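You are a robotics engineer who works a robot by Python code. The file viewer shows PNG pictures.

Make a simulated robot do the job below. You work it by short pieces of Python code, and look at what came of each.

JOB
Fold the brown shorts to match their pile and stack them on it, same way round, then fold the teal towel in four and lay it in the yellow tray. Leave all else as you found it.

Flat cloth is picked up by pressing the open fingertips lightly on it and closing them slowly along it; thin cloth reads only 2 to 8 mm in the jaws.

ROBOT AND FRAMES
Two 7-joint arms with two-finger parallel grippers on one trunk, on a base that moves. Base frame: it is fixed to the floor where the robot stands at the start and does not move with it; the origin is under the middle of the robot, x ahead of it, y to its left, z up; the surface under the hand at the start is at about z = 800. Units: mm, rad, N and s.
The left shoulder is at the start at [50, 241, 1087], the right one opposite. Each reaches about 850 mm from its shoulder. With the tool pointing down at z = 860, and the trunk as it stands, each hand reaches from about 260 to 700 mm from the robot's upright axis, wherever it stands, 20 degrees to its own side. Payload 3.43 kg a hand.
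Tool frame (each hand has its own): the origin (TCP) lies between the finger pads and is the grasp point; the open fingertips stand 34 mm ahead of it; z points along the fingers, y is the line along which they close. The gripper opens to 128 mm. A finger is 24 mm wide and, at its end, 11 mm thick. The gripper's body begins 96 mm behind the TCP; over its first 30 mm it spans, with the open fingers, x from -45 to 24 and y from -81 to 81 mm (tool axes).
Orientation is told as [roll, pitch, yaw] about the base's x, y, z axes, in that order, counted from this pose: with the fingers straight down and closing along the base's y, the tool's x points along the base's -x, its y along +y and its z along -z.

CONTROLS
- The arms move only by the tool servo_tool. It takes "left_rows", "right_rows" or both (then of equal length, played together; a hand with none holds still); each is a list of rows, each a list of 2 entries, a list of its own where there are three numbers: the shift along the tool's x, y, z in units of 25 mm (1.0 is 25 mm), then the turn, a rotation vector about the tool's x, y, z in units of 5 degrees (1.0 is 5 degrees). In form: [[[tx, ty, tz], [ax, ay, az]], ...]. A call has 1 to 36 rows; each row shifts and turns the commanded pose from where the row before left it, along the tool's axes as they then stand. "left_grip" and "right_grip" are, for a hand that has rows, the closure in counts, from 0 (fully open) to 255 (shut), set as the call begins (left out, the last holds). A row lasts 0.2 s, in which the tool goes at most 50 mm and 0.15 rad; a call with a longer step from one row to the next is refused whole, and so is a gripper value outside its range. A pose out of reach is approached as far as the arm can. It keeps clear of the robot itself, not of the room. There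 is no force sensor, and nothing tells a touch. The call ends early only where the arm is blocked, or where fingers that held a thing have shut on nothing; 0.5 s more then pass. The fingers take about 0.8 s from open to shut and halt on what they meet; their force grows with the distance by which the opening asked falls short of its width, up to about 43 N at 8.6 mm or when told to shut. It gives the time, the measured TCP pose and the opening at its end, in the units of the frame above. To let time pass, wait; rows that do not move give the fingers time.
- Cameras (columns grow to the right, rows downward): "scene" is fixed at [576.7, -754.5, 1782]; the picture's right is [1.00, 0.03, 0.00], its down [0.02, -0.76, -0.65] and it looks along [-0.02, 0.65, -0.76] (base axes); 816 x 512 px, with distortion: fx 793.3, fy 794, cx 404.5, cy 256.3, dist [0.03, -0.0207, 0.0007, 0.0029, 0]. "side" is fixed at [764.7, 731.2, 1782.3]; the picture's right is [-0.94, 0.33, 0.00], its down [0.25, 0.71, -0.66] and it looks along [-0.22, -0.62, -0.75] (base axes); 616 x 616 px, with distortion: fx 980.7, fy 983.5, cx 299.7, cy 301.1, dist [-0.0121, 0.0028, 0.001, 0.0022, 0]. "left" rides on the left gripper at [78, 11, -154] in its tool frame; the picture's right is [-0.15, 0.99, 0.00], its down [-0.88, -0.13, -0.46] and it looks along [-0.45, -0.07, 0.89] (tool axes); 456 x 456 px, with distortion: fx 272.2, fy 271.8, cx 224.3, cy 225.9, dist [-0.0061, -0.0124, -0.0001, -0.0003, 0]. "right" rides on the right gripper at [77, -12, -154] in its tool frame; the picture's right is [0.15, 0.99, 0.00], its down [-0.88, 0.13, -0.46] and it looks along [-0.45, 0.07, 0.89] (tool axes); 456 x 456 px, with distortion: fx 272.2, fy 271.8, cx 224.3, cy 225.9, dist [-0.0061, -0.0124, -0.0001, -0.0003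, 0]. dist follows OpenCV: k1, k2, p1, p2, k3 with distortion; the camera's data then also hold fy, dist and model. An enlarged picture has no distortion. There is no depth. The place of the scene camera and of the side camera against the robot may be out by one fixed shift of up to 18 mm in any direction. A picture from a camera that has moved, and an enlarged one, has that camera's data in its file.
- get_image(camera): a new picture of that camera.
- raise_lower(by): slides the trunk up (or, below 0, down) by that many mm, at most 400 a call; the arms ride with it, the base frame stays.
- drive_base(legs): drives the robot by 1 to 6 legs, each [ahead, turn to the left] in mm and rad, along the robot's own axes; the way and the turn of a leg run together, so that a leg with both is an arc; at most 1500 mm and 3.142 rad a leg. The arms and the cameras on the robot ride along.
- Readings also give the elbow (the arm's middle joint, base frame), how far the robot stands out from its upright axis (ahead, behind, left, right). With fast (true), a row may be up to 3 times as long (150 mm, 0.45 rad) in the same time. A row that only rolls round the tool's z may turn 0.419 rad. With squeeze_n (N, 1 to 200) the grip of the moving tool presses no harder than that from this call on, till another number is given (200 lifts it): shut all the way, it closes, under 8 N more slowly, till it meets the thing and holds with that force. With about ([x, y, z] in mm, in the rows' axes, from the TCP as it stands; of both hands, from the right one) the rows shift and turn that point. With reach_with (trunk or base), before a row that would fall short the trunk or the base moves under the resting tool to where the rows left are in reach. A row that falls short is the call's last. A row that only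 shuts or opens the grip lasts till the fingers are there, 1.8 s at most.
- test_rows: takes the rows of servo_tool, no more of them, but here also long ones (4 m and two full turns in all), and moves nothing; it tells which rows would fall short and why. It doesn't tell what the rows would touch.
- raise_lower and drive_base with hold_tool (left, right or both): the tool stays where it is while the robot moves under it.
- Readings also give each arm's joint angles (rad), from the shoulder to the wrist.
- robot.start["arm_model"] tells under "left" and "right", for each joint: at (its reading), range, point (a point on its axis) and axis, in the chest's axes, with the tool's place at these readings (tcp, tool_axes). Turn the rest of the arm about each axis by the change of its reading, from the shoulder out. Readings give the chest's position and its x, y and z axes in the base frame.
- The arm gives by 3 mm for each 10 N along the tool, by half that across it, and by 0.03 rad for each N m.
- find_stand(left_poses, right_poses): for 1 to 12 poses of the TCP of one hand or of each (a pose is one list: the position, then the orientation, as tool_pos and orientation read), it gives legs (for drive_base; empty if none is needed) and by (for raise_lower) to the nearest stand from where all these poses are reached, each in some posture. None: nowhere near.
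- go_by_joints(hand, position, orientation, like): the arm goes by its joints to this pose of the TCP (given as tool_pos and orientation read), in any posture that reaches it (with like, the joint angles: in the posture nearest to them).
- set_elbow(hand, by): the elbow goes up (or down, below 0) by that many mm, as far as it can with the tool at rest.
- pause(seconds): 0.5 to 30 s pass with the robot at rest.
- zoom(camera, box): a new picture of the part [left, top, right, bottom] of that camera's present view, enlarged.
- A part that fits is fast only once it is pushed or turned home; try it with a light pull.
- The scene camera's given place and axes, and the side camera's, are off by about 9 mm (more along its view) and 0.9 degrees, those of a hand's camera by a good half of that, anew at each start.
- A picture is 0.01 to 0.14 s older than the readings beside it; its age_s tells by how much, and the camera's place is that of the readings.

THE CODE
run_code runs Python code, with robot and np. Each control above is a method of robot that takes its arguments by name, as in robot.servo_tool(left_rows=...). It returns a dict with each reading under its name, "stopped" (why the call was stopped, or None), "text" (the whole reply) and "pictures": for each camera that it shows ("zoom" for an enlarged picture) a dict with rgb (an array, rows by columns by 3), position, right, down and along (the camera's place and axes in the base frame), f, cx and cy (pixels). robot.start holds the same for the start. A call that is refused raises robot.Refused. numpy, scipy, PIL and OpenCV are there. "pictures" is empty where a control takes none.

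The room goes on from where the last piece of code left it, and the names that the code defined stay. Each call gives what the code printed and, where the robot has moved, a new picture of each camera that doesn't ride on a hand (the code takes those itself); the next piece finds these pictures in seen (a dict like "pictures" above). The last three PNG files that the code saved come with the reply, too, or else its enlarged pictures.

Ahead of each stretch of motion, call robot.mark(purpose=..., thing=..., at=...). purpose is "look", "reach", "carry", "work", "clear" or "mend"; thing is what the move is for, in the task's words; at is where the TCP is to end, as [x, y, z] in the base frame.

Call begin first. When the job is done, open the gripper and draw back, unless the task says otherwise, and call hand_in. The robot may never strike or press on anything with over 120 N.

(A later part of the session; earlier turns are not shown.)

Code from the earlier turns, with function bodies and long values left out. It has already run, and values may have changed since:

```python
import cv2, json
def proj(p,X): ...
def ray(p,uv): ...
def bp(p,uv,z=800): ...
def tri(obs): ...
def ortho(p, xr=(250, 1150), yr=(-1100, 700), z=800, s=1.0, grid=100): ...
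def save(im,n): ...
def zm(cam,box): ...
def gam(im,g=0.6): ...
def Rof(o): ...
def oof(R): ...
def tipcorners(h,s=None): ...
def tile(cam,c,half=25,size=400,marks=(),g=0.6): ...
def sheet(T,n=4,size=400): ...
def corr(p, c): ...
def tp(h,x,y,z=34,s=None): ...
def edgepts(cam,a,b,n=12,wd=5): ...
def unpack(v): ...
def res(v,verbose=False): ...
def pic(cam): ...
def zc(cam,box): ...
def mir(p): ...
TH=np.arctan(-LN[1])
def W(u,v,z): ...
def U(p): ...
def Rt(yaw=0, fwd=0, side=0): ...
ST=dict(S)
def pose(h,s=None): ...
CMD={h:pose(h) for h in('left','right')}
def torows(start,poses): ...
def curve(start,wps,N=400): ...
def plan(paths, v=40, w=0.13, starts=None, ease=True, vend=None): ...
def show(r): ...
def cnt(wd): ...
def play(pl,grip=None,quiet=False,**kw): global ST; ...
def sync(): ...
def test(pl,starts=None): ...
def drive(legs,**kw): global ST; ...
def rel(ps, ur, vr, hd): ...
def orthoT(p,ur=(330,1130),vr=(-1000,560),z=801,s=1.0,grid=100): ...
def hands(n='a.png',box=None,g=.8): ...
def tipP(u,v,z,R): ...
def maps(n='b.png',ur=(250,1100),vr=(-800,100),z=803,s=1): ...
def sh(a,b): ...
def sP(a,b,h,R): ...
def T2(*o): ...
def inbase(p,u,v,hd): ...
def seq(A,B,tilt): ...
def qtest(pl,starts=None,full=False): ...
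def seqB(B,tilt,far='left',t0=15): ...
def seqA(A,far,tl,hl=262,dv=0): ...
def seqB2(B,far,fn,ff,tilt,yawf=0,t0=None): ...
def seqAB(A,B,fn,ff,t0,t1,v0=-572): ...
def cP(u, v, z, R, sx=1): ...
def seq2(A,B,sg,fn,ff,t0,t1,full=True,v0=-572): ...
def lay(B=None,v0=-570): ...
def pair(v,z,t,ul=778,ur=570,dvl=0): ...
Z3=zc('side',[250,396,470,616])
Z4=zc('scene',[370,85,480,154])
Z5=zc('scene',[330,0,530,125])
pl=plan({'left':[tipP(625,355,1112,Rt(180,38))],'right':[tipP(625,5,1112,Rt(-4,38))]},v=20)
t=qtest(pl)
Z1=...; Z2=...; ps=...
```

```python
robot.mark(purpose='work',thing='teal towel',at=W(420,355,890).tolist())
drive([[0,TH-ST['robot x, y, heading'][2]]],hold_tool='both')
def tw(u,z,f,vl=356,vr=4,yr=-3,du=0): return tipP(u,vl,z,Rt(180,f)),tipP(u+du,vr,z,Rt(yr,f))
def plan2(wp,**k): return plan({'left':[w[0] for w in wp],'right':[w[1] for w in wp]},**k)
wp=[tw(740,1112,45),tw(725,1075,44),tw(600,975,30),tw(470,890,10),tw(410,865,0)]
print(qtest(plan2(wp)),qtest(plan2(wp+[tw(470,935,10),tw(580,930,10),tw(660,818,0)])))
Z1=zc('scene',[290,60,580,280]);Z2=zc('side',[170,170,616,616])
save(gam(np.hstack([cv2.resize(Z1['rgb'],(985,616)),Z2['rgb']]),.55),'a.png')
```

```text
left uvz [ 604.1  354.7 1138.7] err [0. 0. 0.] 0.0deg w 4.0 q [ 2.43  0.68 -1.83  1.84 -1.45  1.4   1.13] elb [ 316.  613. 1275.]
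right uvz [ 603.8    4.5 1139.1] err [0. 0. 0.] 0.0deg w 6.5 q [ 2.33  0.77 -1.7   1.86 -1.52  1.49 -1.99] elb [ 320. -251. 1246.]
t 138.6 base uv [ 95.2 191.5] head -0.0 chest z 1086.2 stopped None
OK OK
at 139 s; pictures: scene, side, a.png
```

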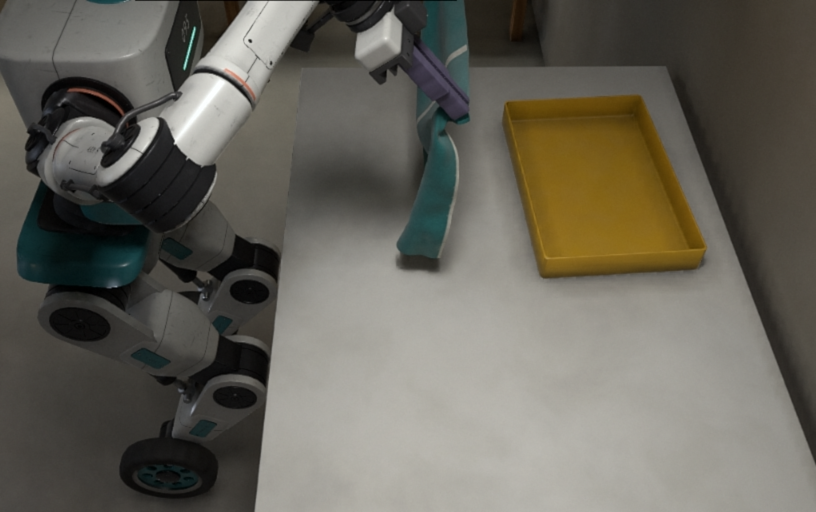

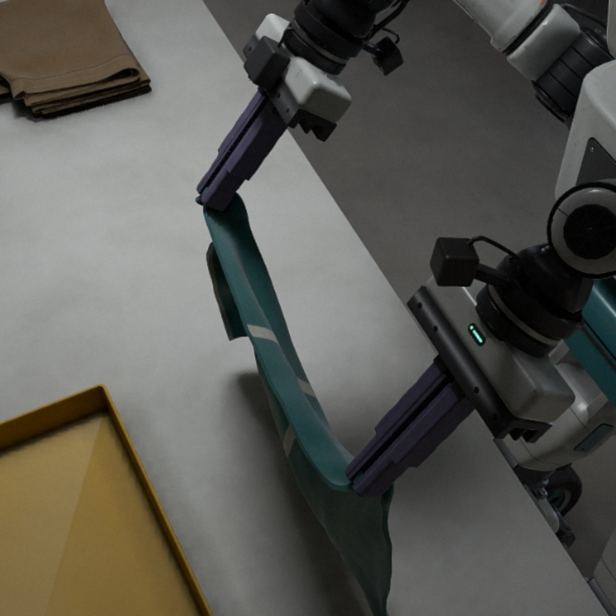

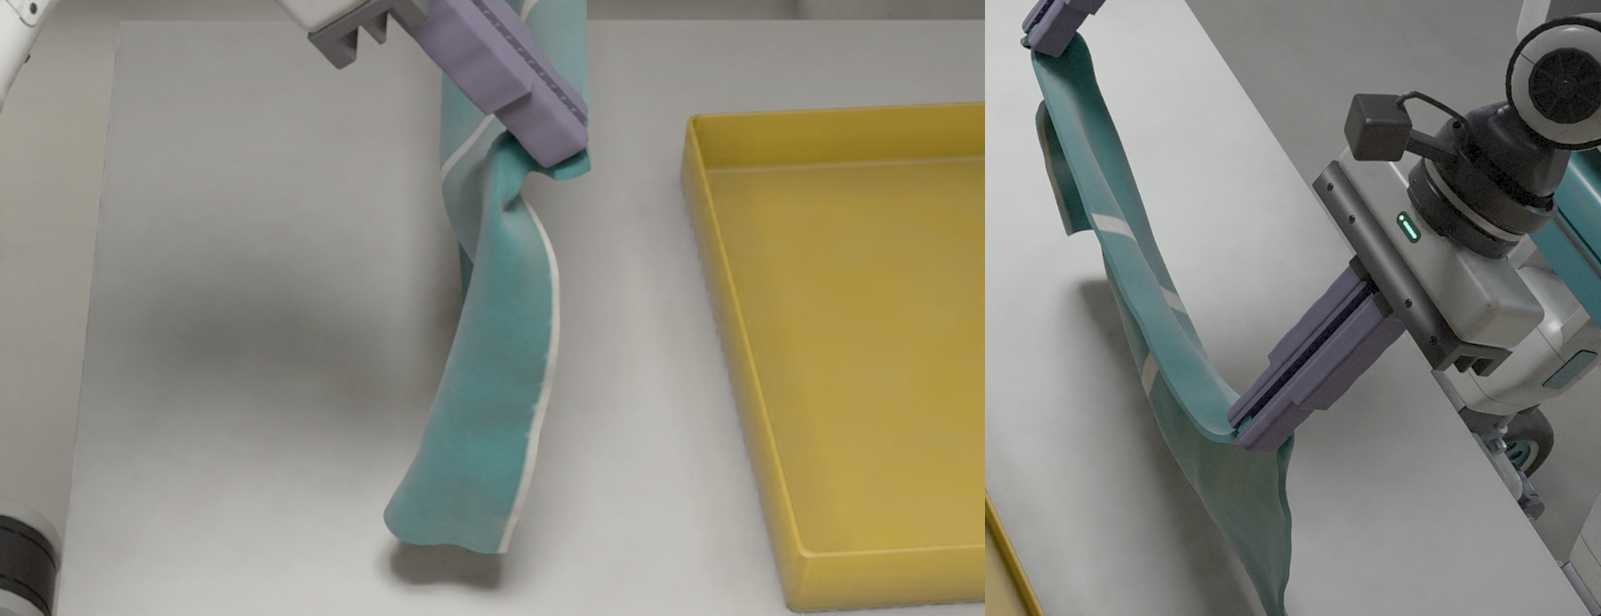

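```python
wp=[tw(728,1110,45),tw(716,1066,43),tw(590,968,28),tw(470,890,10),tw(415,868,2)]
r=play(plan2(wp,v=28))
def tmap(n='b.png',ur=(340,800),vr=(-120,480),z=805,s=1.5):
    save(gam(np.hstack([orthoT(zc('scene',[260,50,600,320]),ur,vr,z,s,50),orthoT(pic('side'),ur,vr,z,s,50)]),.7),n)
tmap()
Z1=zc('scene',[260,60,580,300]);save(gam(cv2.resize(Z1['rgb'],None,fx=1.6,fy=1.6),.55),'a.png')
ps=hands('c.png',g=.6)
```

```text
left uvz [413.  356.  901.8] err [-0.8 -0.  -0.2] 0.2deg w 4.0 q [ 2.16  0.79 -1.98  2.34 -1.3   1.31  1.43] elb [ 344.  642. 1207.]
right uvz [413.6   4.1 902. ] err [-0.2  0.1  0. ] 0.1deg w 6.5 q [ 2.05  0.92 -1.87  2.36 -1.35  1.43 -1.7 ] elb [ 329. -285. 1174.]
t 143.2 base uv [ 95.2 191.5] head -0.0 chest z 1086.3 stopped None
at 143 s; pictures: scene, side, b.png, a.png, c.png
```

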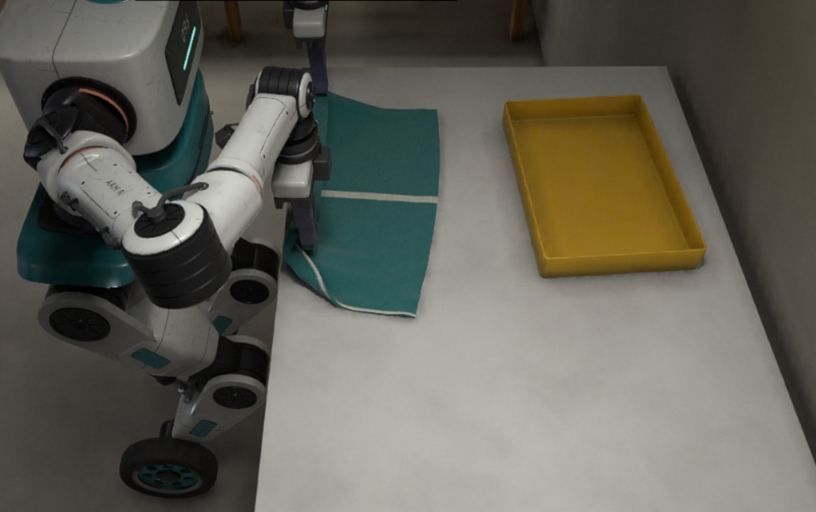

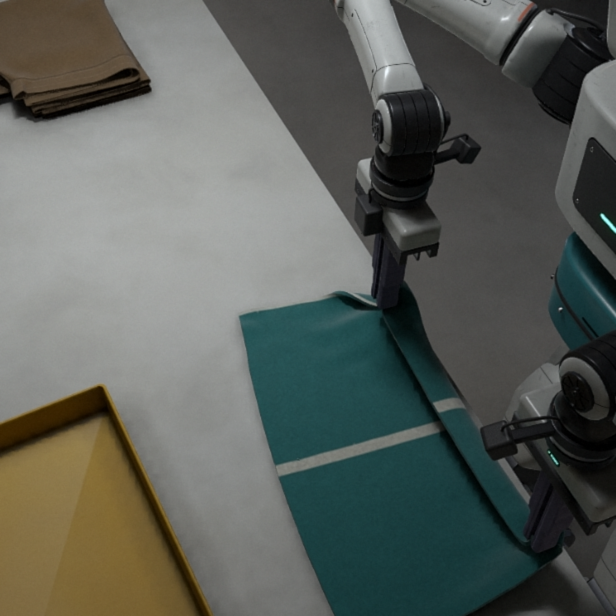

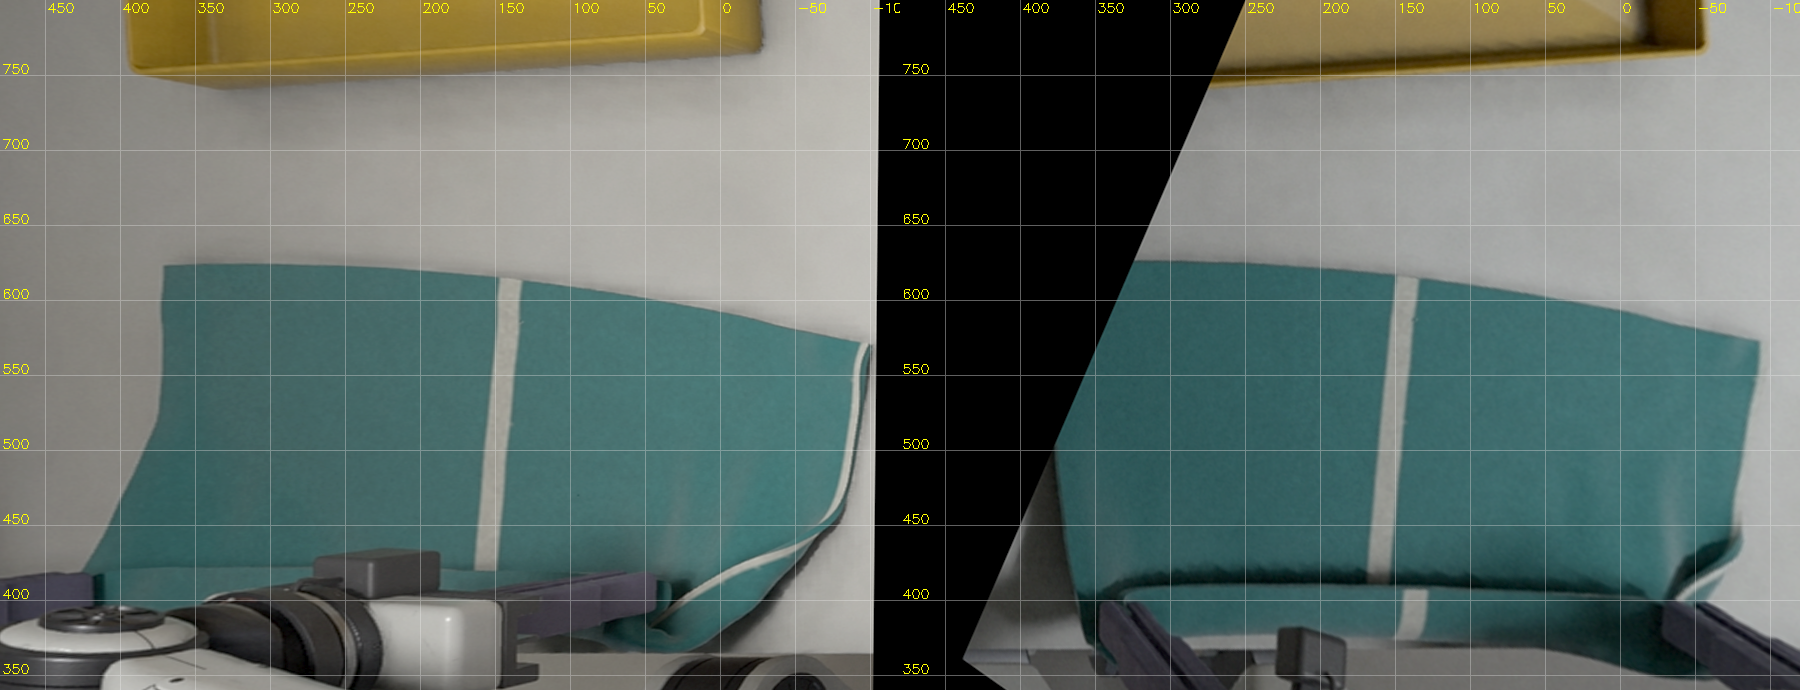

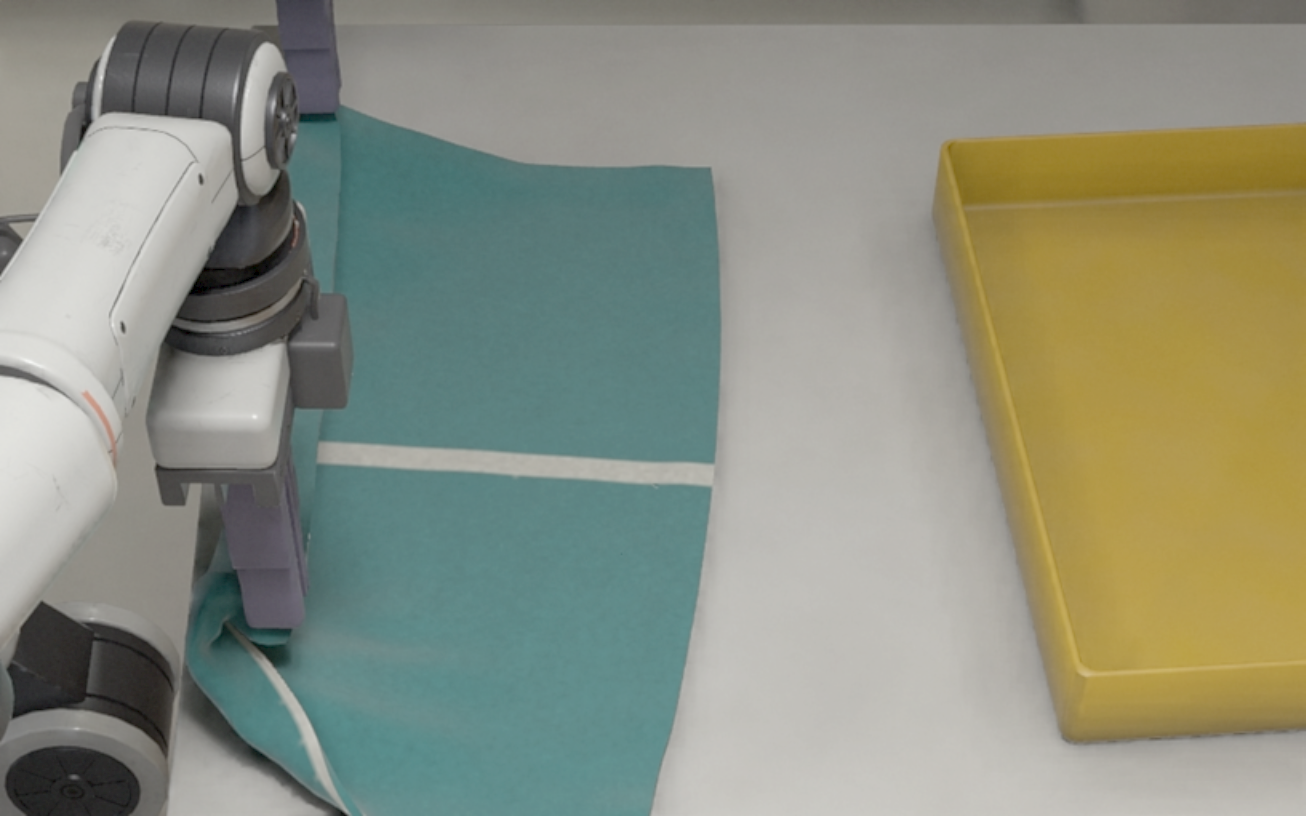

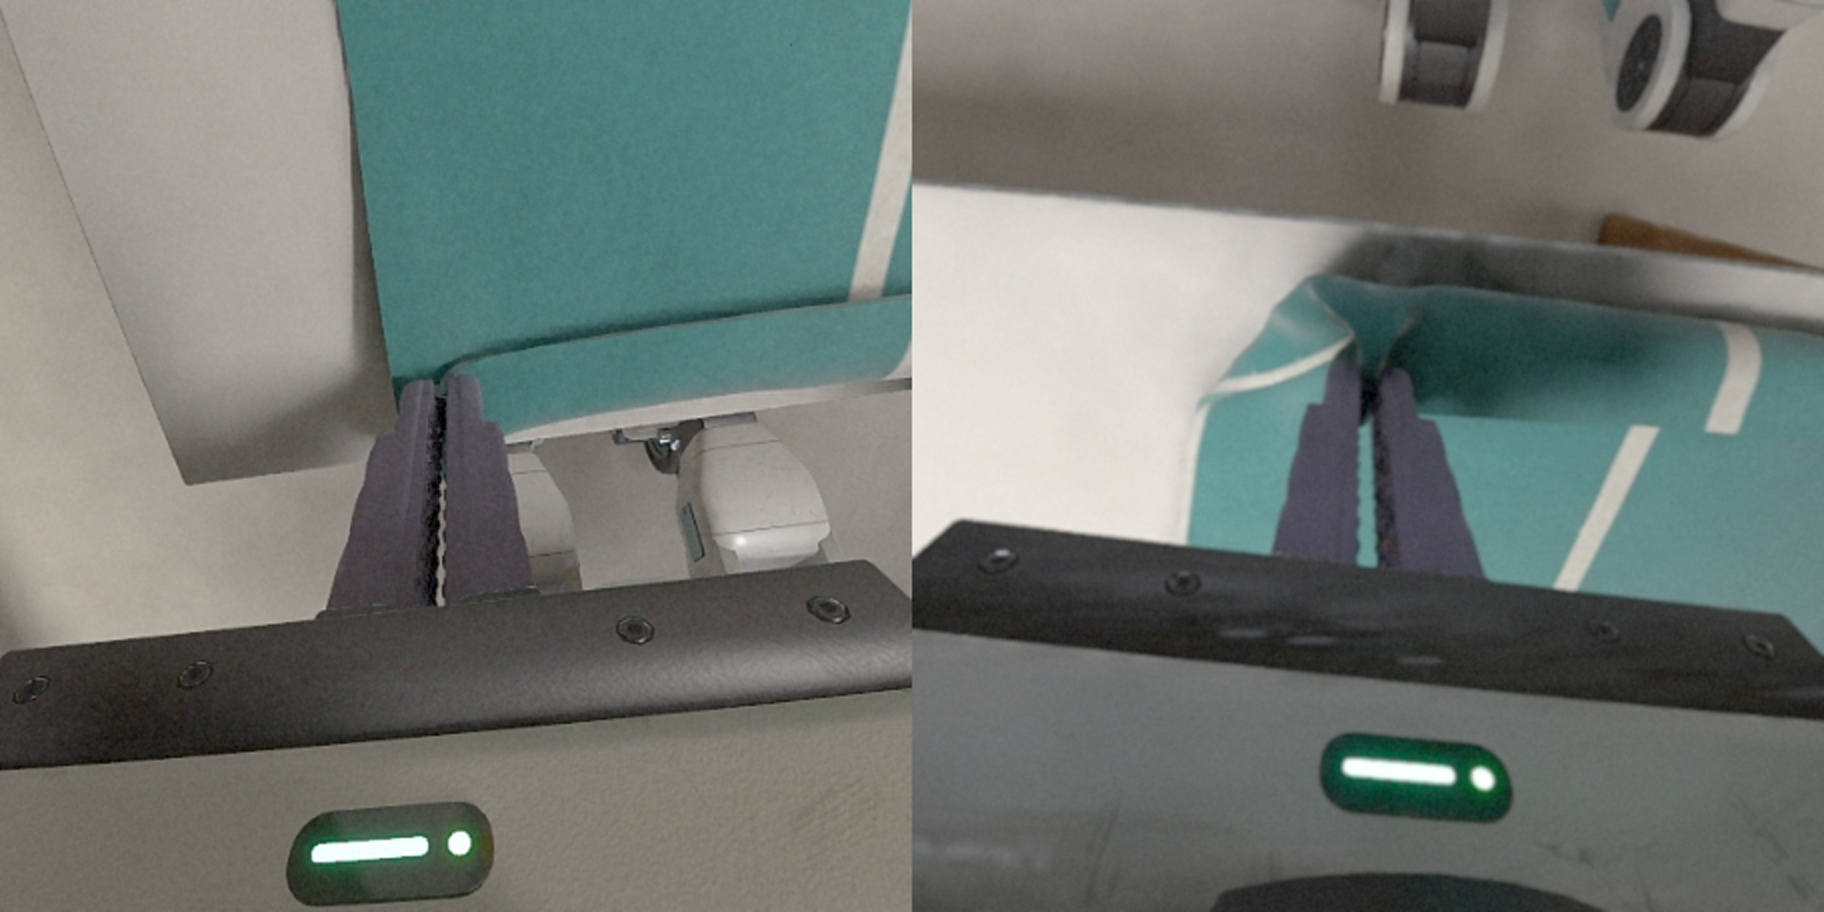

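```python
import inspect
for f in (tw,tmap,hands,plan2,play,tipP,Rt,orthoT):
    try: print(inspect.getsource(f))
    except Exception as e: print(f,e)
print(ST.keys() if hasattr(ST,'keys') else ST)
print(CMD)
tmap('t0',(330,780),(-180,480),803,1.5)
```

```text
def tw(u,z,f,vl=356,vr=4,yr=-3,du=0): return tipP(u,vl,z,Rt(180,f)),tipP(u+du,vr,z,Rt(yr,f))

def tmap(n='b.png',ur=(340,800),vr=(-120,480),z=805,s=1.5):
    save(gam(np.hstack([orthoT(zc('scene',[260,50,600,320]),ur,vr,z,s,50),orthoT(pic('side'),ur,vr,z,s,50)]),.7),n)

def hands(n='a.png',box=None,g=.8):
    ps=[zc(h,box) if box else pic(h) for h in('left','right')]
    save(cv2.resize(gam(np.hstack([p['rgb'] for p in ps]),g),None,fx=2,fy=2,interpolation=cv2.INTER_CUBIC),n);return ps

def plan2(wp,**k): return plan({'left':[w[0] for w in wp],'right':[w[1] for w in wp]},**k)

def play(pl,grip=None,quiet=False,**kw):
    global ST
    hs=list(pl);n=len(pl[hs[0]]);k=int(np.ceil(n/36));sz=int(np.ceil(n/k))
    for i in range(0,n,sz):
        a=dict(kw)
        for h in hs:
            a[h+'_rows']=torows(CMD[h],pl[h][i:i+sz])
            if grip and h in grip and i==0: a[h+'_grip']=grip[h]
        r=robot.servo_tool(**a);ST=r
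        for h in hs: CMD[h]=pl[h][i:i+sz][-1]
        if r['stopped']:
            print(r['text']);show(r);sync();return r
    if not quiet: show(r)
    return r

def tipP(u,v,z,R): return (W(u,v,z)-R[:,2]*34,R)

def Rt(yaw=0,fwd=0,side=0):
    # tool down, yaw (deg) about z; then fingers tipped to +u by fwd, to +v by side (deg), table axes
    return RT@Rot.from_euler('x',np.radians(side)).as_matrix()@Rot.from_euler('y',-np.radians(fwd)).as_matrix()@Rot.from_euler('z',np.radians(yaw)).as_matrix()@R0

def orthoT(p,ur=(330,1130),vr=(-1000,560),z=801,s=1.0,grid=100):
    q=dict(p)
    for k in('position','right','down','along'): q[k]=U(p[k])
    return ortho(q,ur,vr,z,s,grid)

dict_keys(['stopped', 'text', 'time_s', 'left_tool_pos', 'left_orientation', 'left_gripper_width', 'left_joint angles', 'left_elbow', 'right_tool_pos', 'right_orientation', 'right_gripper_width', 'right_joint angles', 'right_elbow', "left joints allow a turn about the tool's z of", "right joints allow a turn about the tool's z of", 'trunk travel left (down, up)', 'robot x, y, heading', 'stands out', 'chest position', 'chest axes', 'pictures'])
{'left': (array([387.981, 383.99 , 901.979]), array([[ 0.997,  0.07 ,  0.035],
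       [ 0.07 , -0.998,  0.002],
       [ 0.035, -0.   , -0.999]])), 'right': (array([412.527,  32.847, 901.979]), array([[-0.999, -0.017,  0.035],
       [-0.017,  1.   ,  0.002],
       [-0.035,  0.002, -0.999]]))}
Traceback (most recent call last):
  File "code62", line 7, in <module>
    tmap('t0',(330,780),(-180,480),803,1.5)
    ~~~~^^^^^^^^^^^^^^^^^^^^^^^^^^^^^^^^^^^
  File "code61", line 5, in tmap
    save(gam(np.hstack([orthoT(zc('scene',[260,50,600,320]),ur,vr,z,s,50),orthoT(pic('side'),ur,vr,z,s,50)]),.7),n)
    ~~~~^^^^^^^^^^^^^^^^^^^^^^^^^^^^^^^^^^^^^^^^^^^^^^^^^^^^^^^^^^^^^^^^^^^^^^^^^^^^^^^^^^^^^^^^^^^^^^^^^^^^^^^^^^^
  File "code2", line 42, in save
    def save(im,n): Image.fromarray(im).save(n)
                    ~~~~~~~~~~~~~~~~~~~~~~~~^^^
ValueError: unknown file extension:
at 143 s; pictures: 533_zoom.png
```

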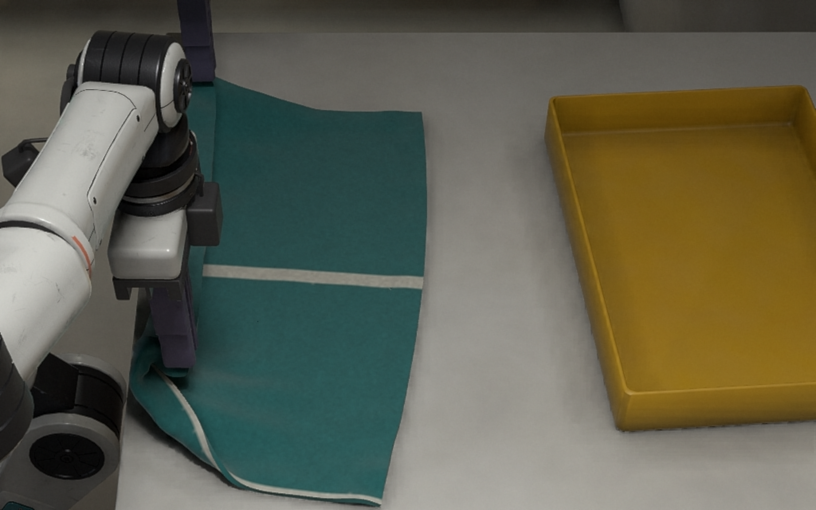

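```python
tmap('b.png',(330,780),(-180,480),803,1.5)
ps=hands('a.png')
p=pic('side');save(p['rgb'],'c.png')
```

```text
at 143 s; pictures: b.png, a.png, c.png
```

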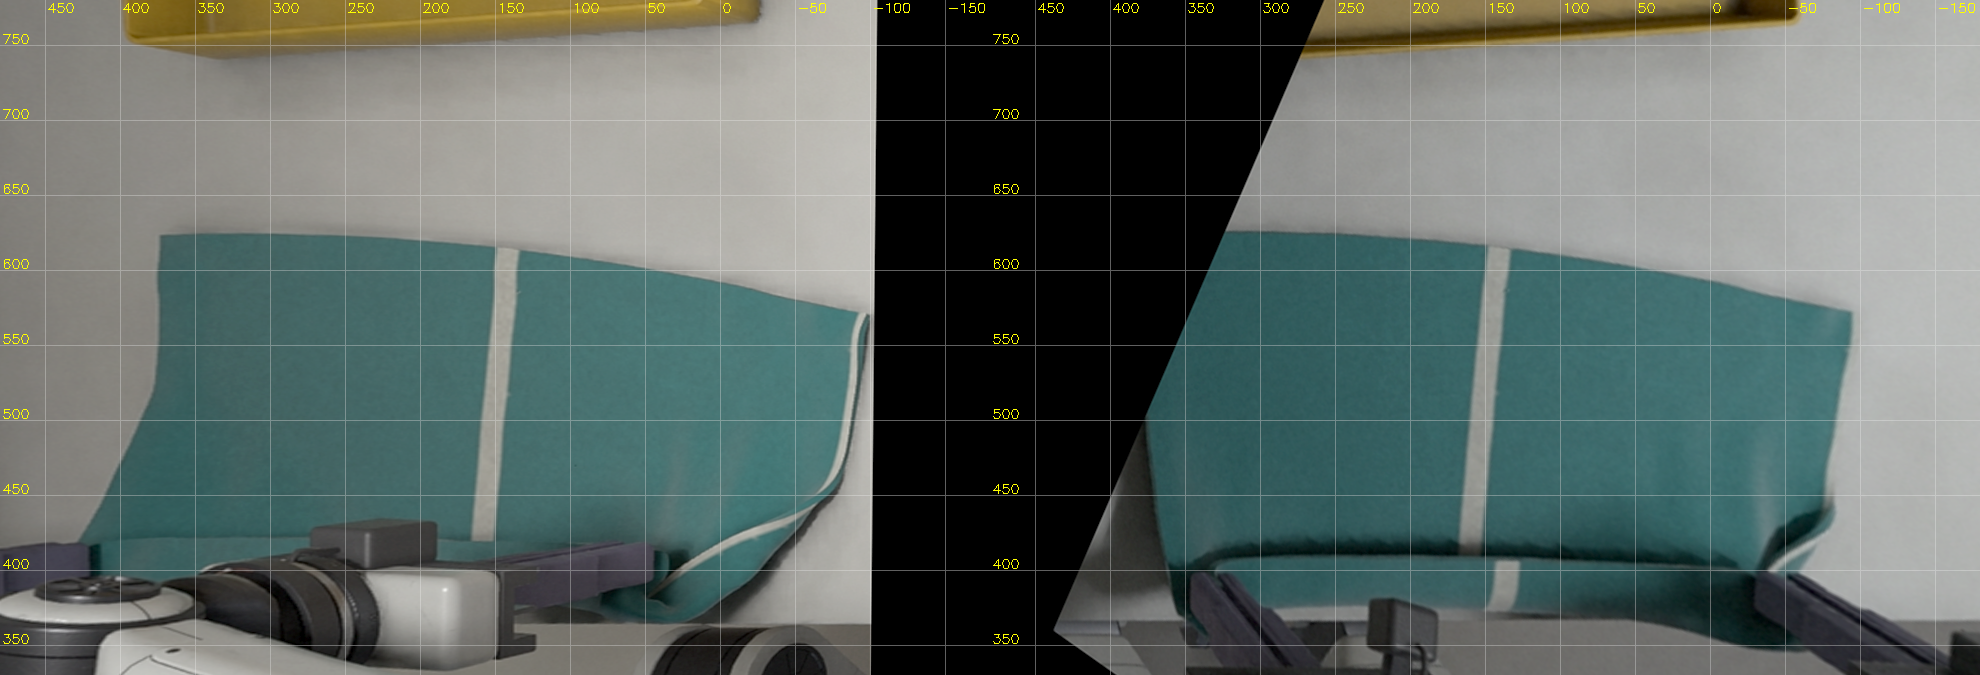

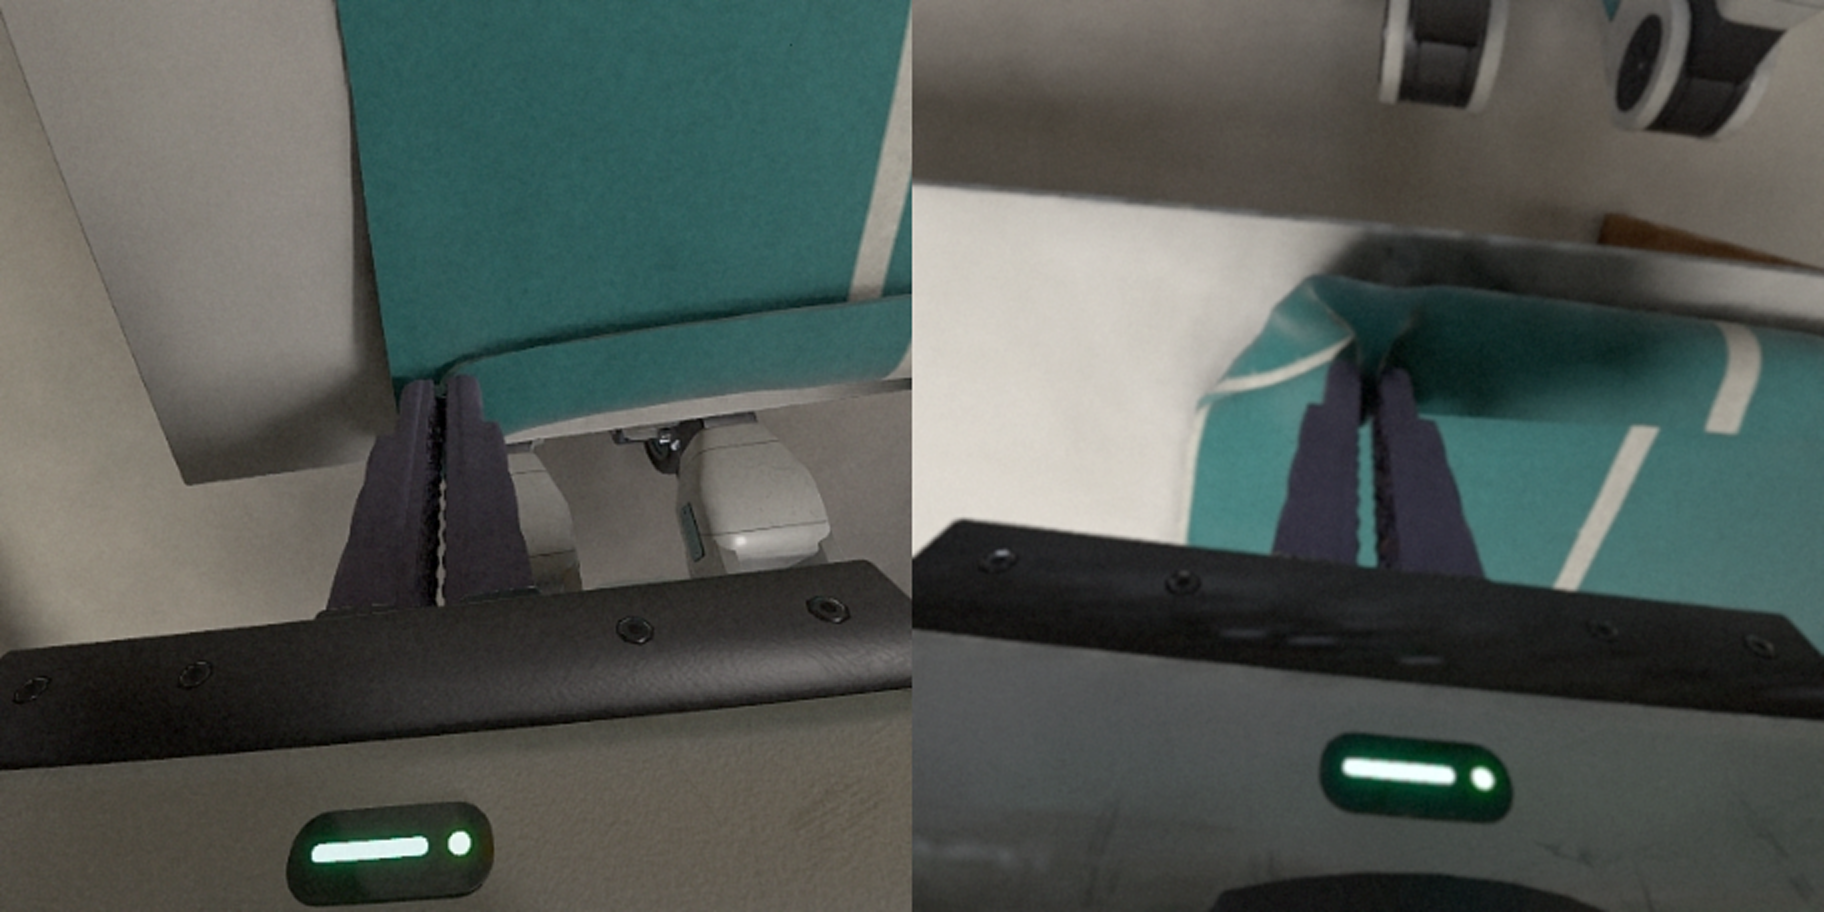

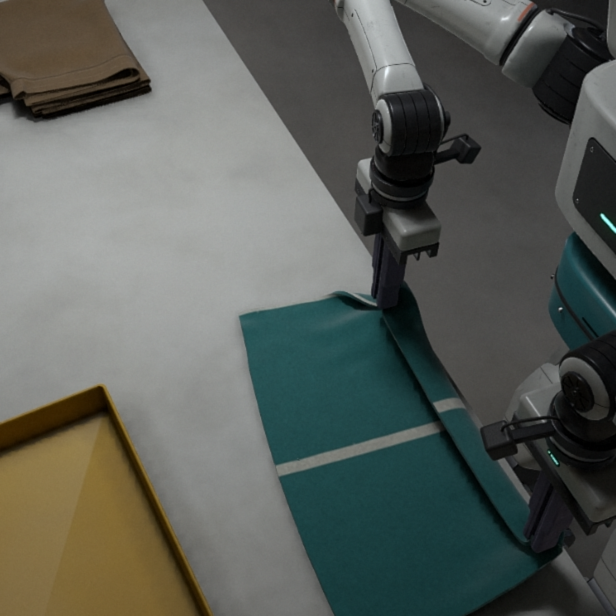

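```python
a=zc('scene',[305,190,441,275]);b=zc('side',[225,260,430,380]);c=zc('right',[110,110,260,290])
save(gam(a['rgb'],.65),'a.png');save(gam(b['rgb'],.6),'b.png');save(cv2.resize(gam(c['rgb'],.9),None,fx=2,fy=2),'c.png')
```

```text
at 143 s; pictures: a.png, b.png, c.png
```

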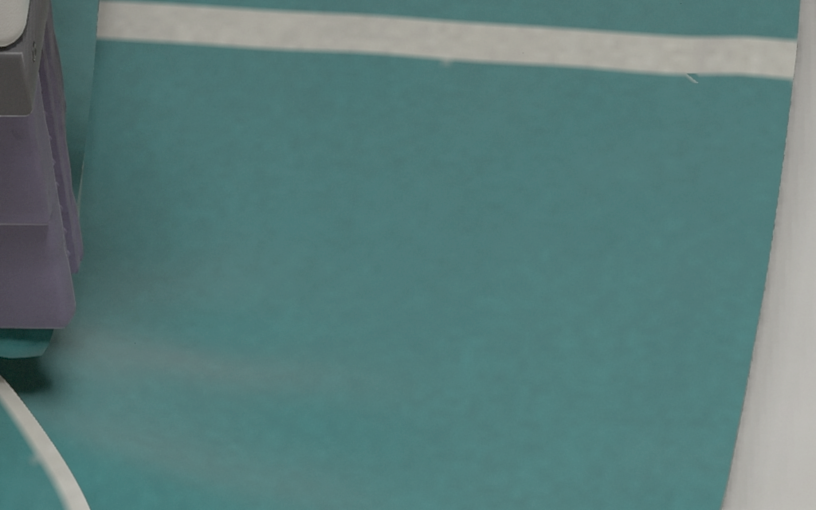

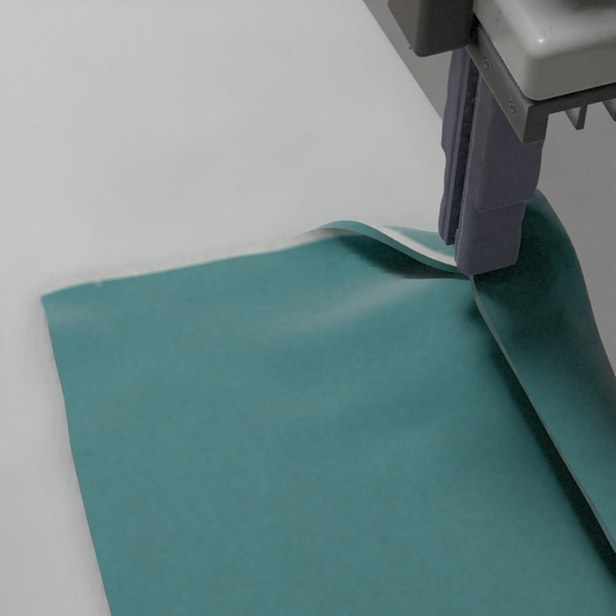

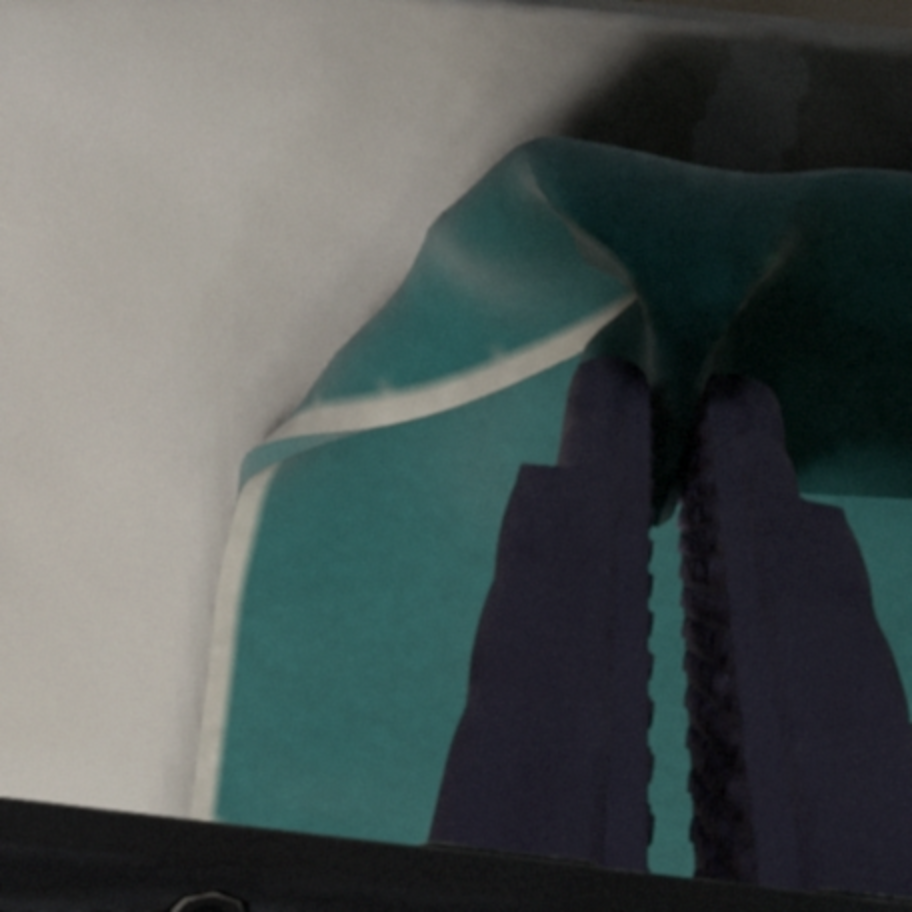

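```python
def pr(l,r): return (tipP(*l[:3],Rt(*l[3:])),tipP(*r[:3],Rt(*r[3:])))
wp=[pr((480,346,905,179,6),(465,-5,905,-6,6)),
    pr((560,333,890,178,6),(530,-18,890,-9,6)),
    pr((608,326,836,177,2),(571,-24,836,-10,2))]
pl=plan2(wp,v=30)
print(qtest(pl),len(pl['left']))
robot.mark(purpose='work',thing='teal towel',at=list(wp[-1][0][0]))
r=play(pl)
tmap('b.png',(380,780),(-180,480),806,1.5);ps=hands('a.png')
```

```text
OK 10
left uvz [607.1 326.  870. ] err [ 0.3 -0.   0. ] 0.1deg w 4.0 q [ 1.9   0.47 -1.98  1.55 -1.3   1.31  0.93] elb [ 419.  558. 1171.]
right uvz [569.6 -24.5 869.7] err [-0.2 -0.5 -0.3] 0.4deg w 6.5 q [ 1.87  0.78 -1.91  1.78 -1.42  1.39 -2.02] elb [ 371. -254. 1150.]
t 145.8 base uv [ 95.1 191.5] head -0.0 chest z 1086.6 stopped None
at 146 s; pictures: scene, side, b.png, a.png
```

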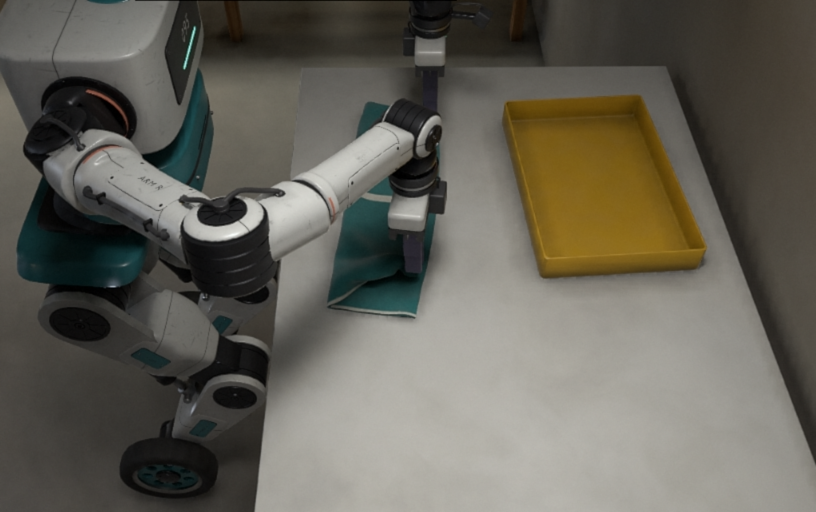

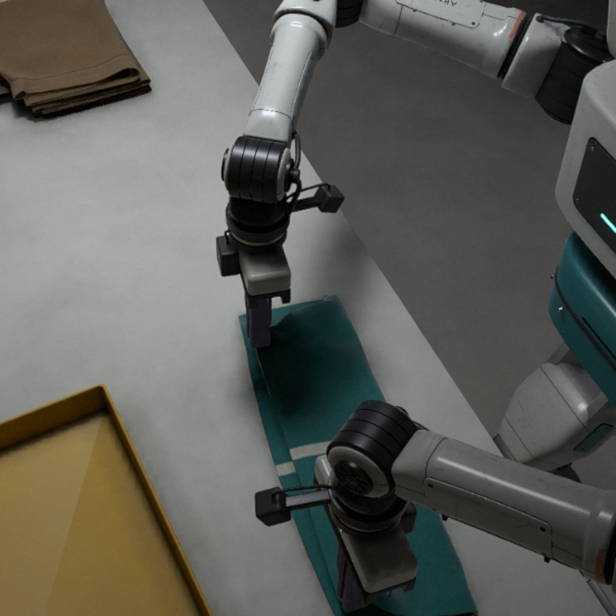

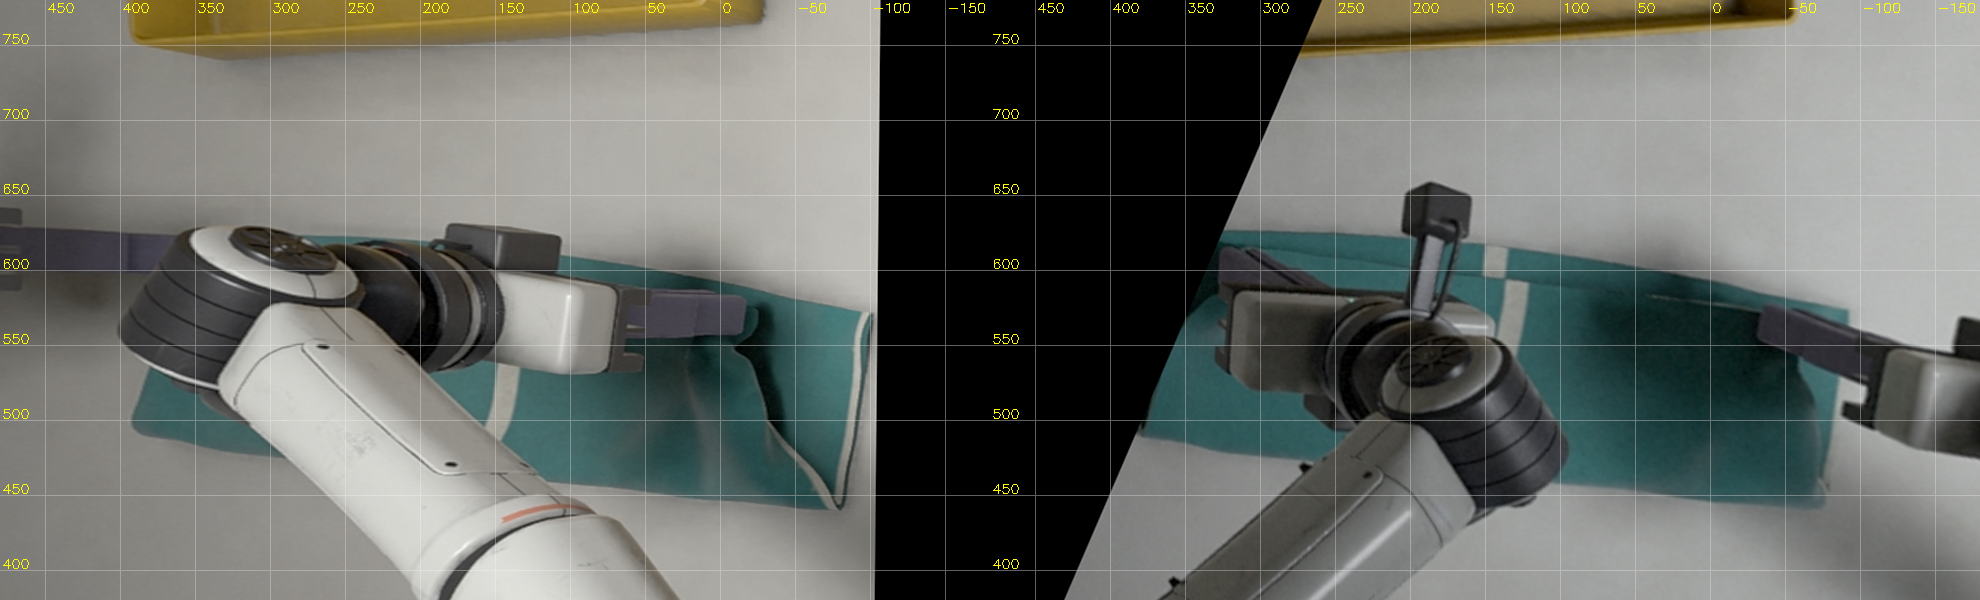

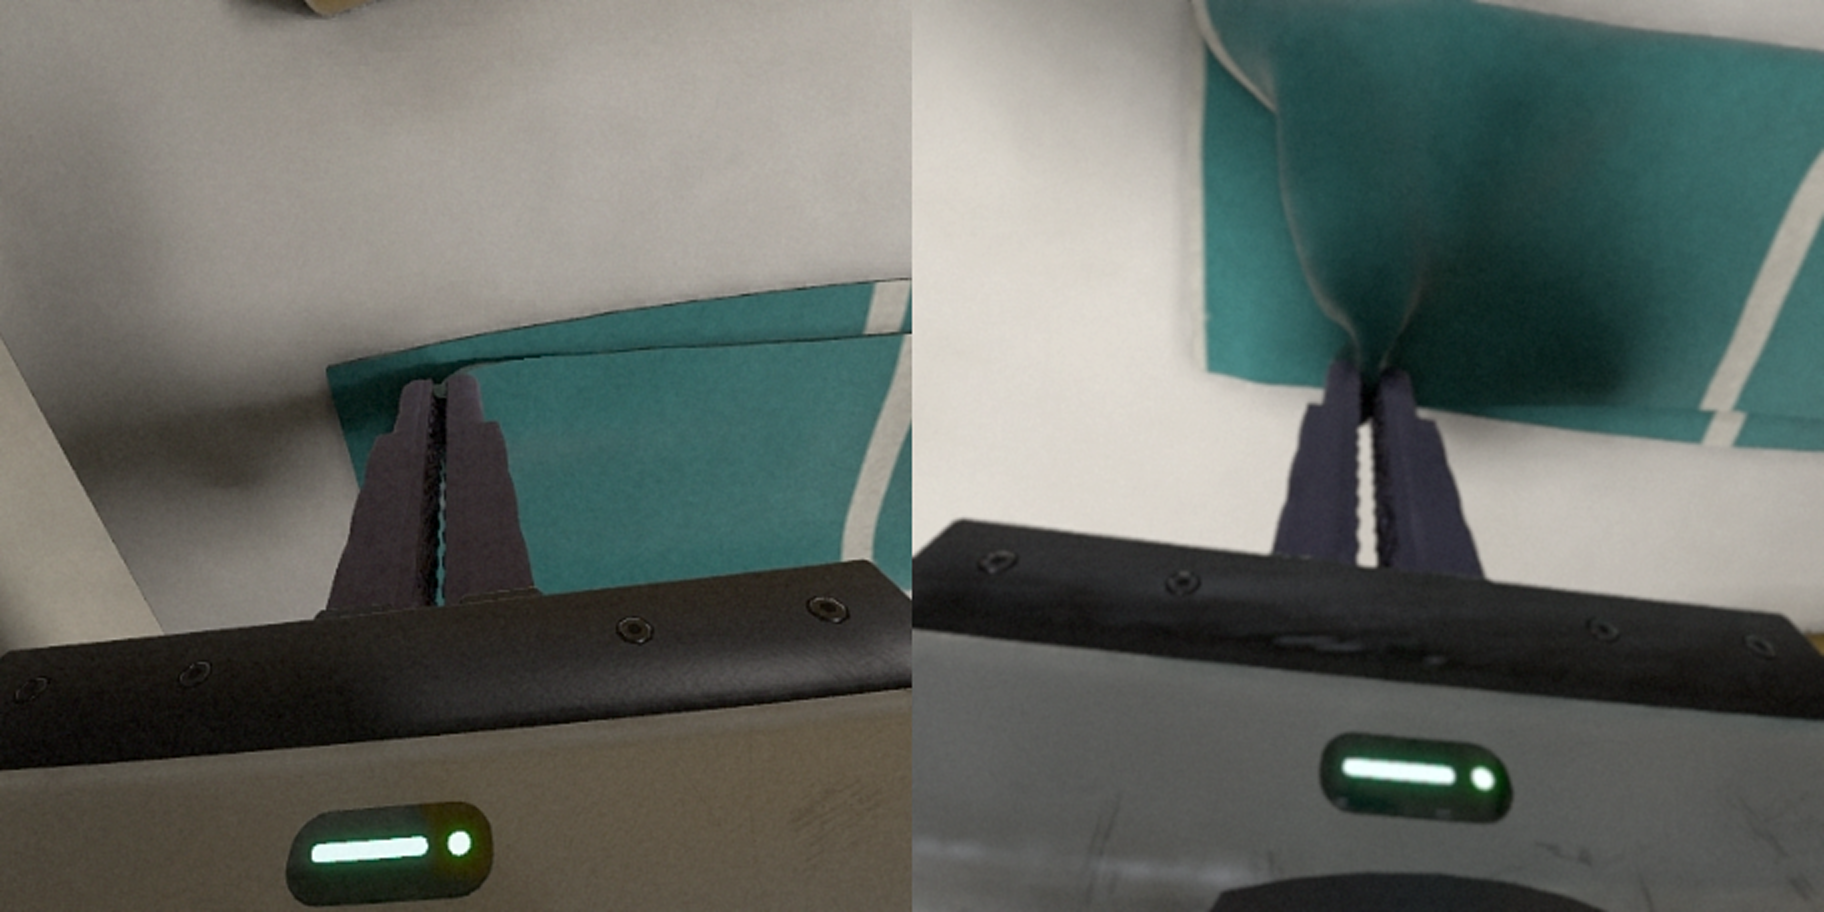

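```python
a=zc('scene',[315,235,451,320]);b=zc('side',[220,270,350,400]);c=zc('right',[120,0,290,230])
save(gam(a['rgb'],.55),'a.png');save(gam(b['rgb'],.5),'b.png');save(cv2.resize(gam(c['rgb'],.7),None,fx=2,fy=2),'c.png')
L=pic('left');Rr=pic('right');S=pic('side')
# held edge at stripe, far edge at stripe
print('top stripe',T2((Rr,((1719-912)/2,410/2)),(S,(292,454))))
print('low stripe',T2((Rr,((1719-912)/2,445/2)),(S,(279,470))))
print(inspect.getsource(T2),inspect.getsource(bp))
```

```text
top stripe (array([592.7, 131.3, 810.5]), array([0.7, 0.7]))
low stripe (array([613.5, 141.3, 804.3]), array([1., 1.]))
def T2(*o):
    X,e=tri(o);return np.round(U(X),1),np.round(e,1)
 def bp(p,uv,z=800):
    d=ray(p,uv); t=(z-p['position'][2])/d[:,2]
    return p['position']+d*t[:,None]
at 146 s; pictures: a.png, b.png, c.png
```

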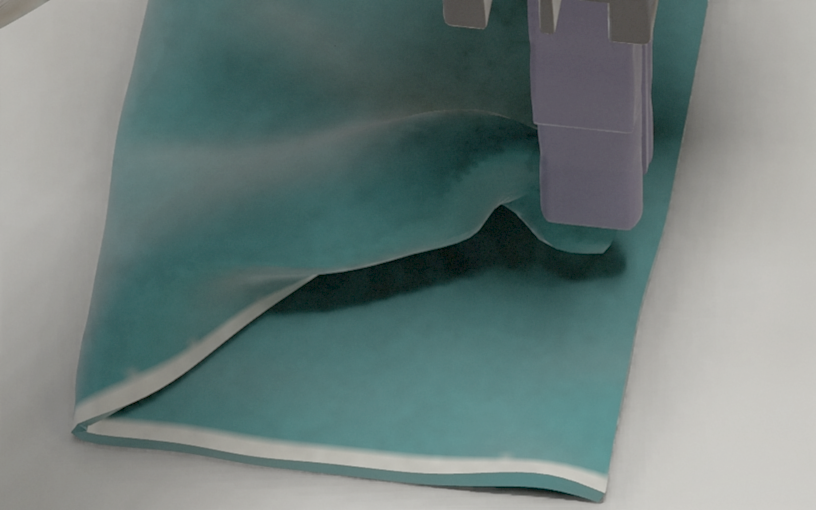

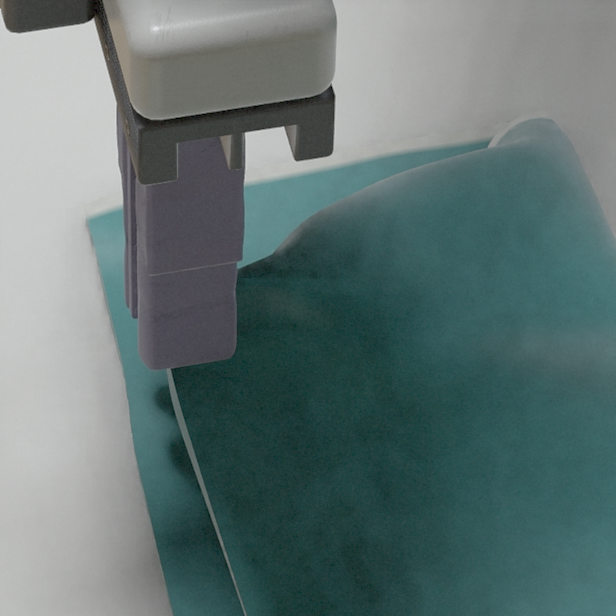

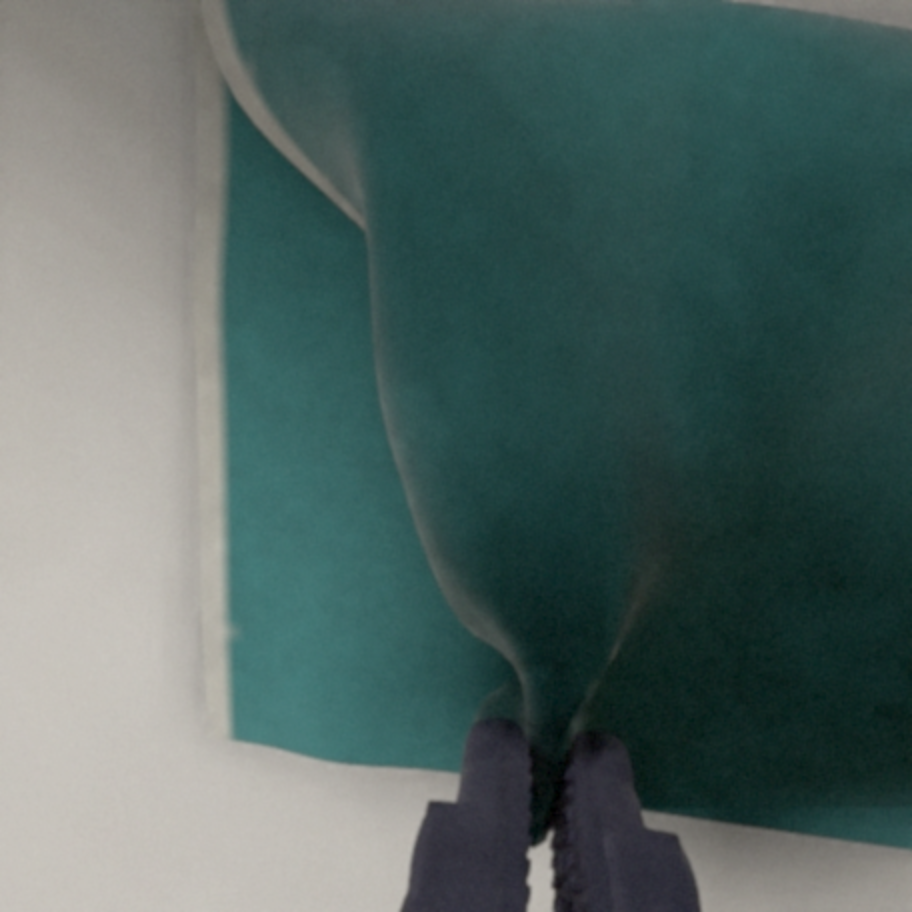

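```python
for j in robot.start['arm_model']['right'].get('joints',[]) if isinstance(robot.start['arm_model']['right'],dict) else []: print(j.get('range'))
Lw=tipP(560,440,900,Rt(177,0))
for sd in(-25,-35,-45,-55):
  for yw in (-10,-30):
    for fw in (0,15):
      pl=plan2([(Lw,tipP(577,-14,850,Rt(yw,fw,sd))),(Lw,tipP(577,-14,820,Rt(yw,fw,sd)))])
      print(sd,yw,fw,qtest(pl)[:230])
```

```text
-25 -10 0 OK
-25 -10 15 OK
-25 -30 0 OK
-25 -30 15 OK
-35 -10 0 OK
-35 -10 15 OK
-35 -30 0 OK
-35 -30 15 OK
-45 -10 0 OK
-45 -10 15 OK
-45 -30 0 OK
-45 -30 15 OK
-55 -10 0 OK
-55 -10 15 OK
-55 -30 0 OK
-55 -30 15 OK
at 146 s; pictures: scene, side
```

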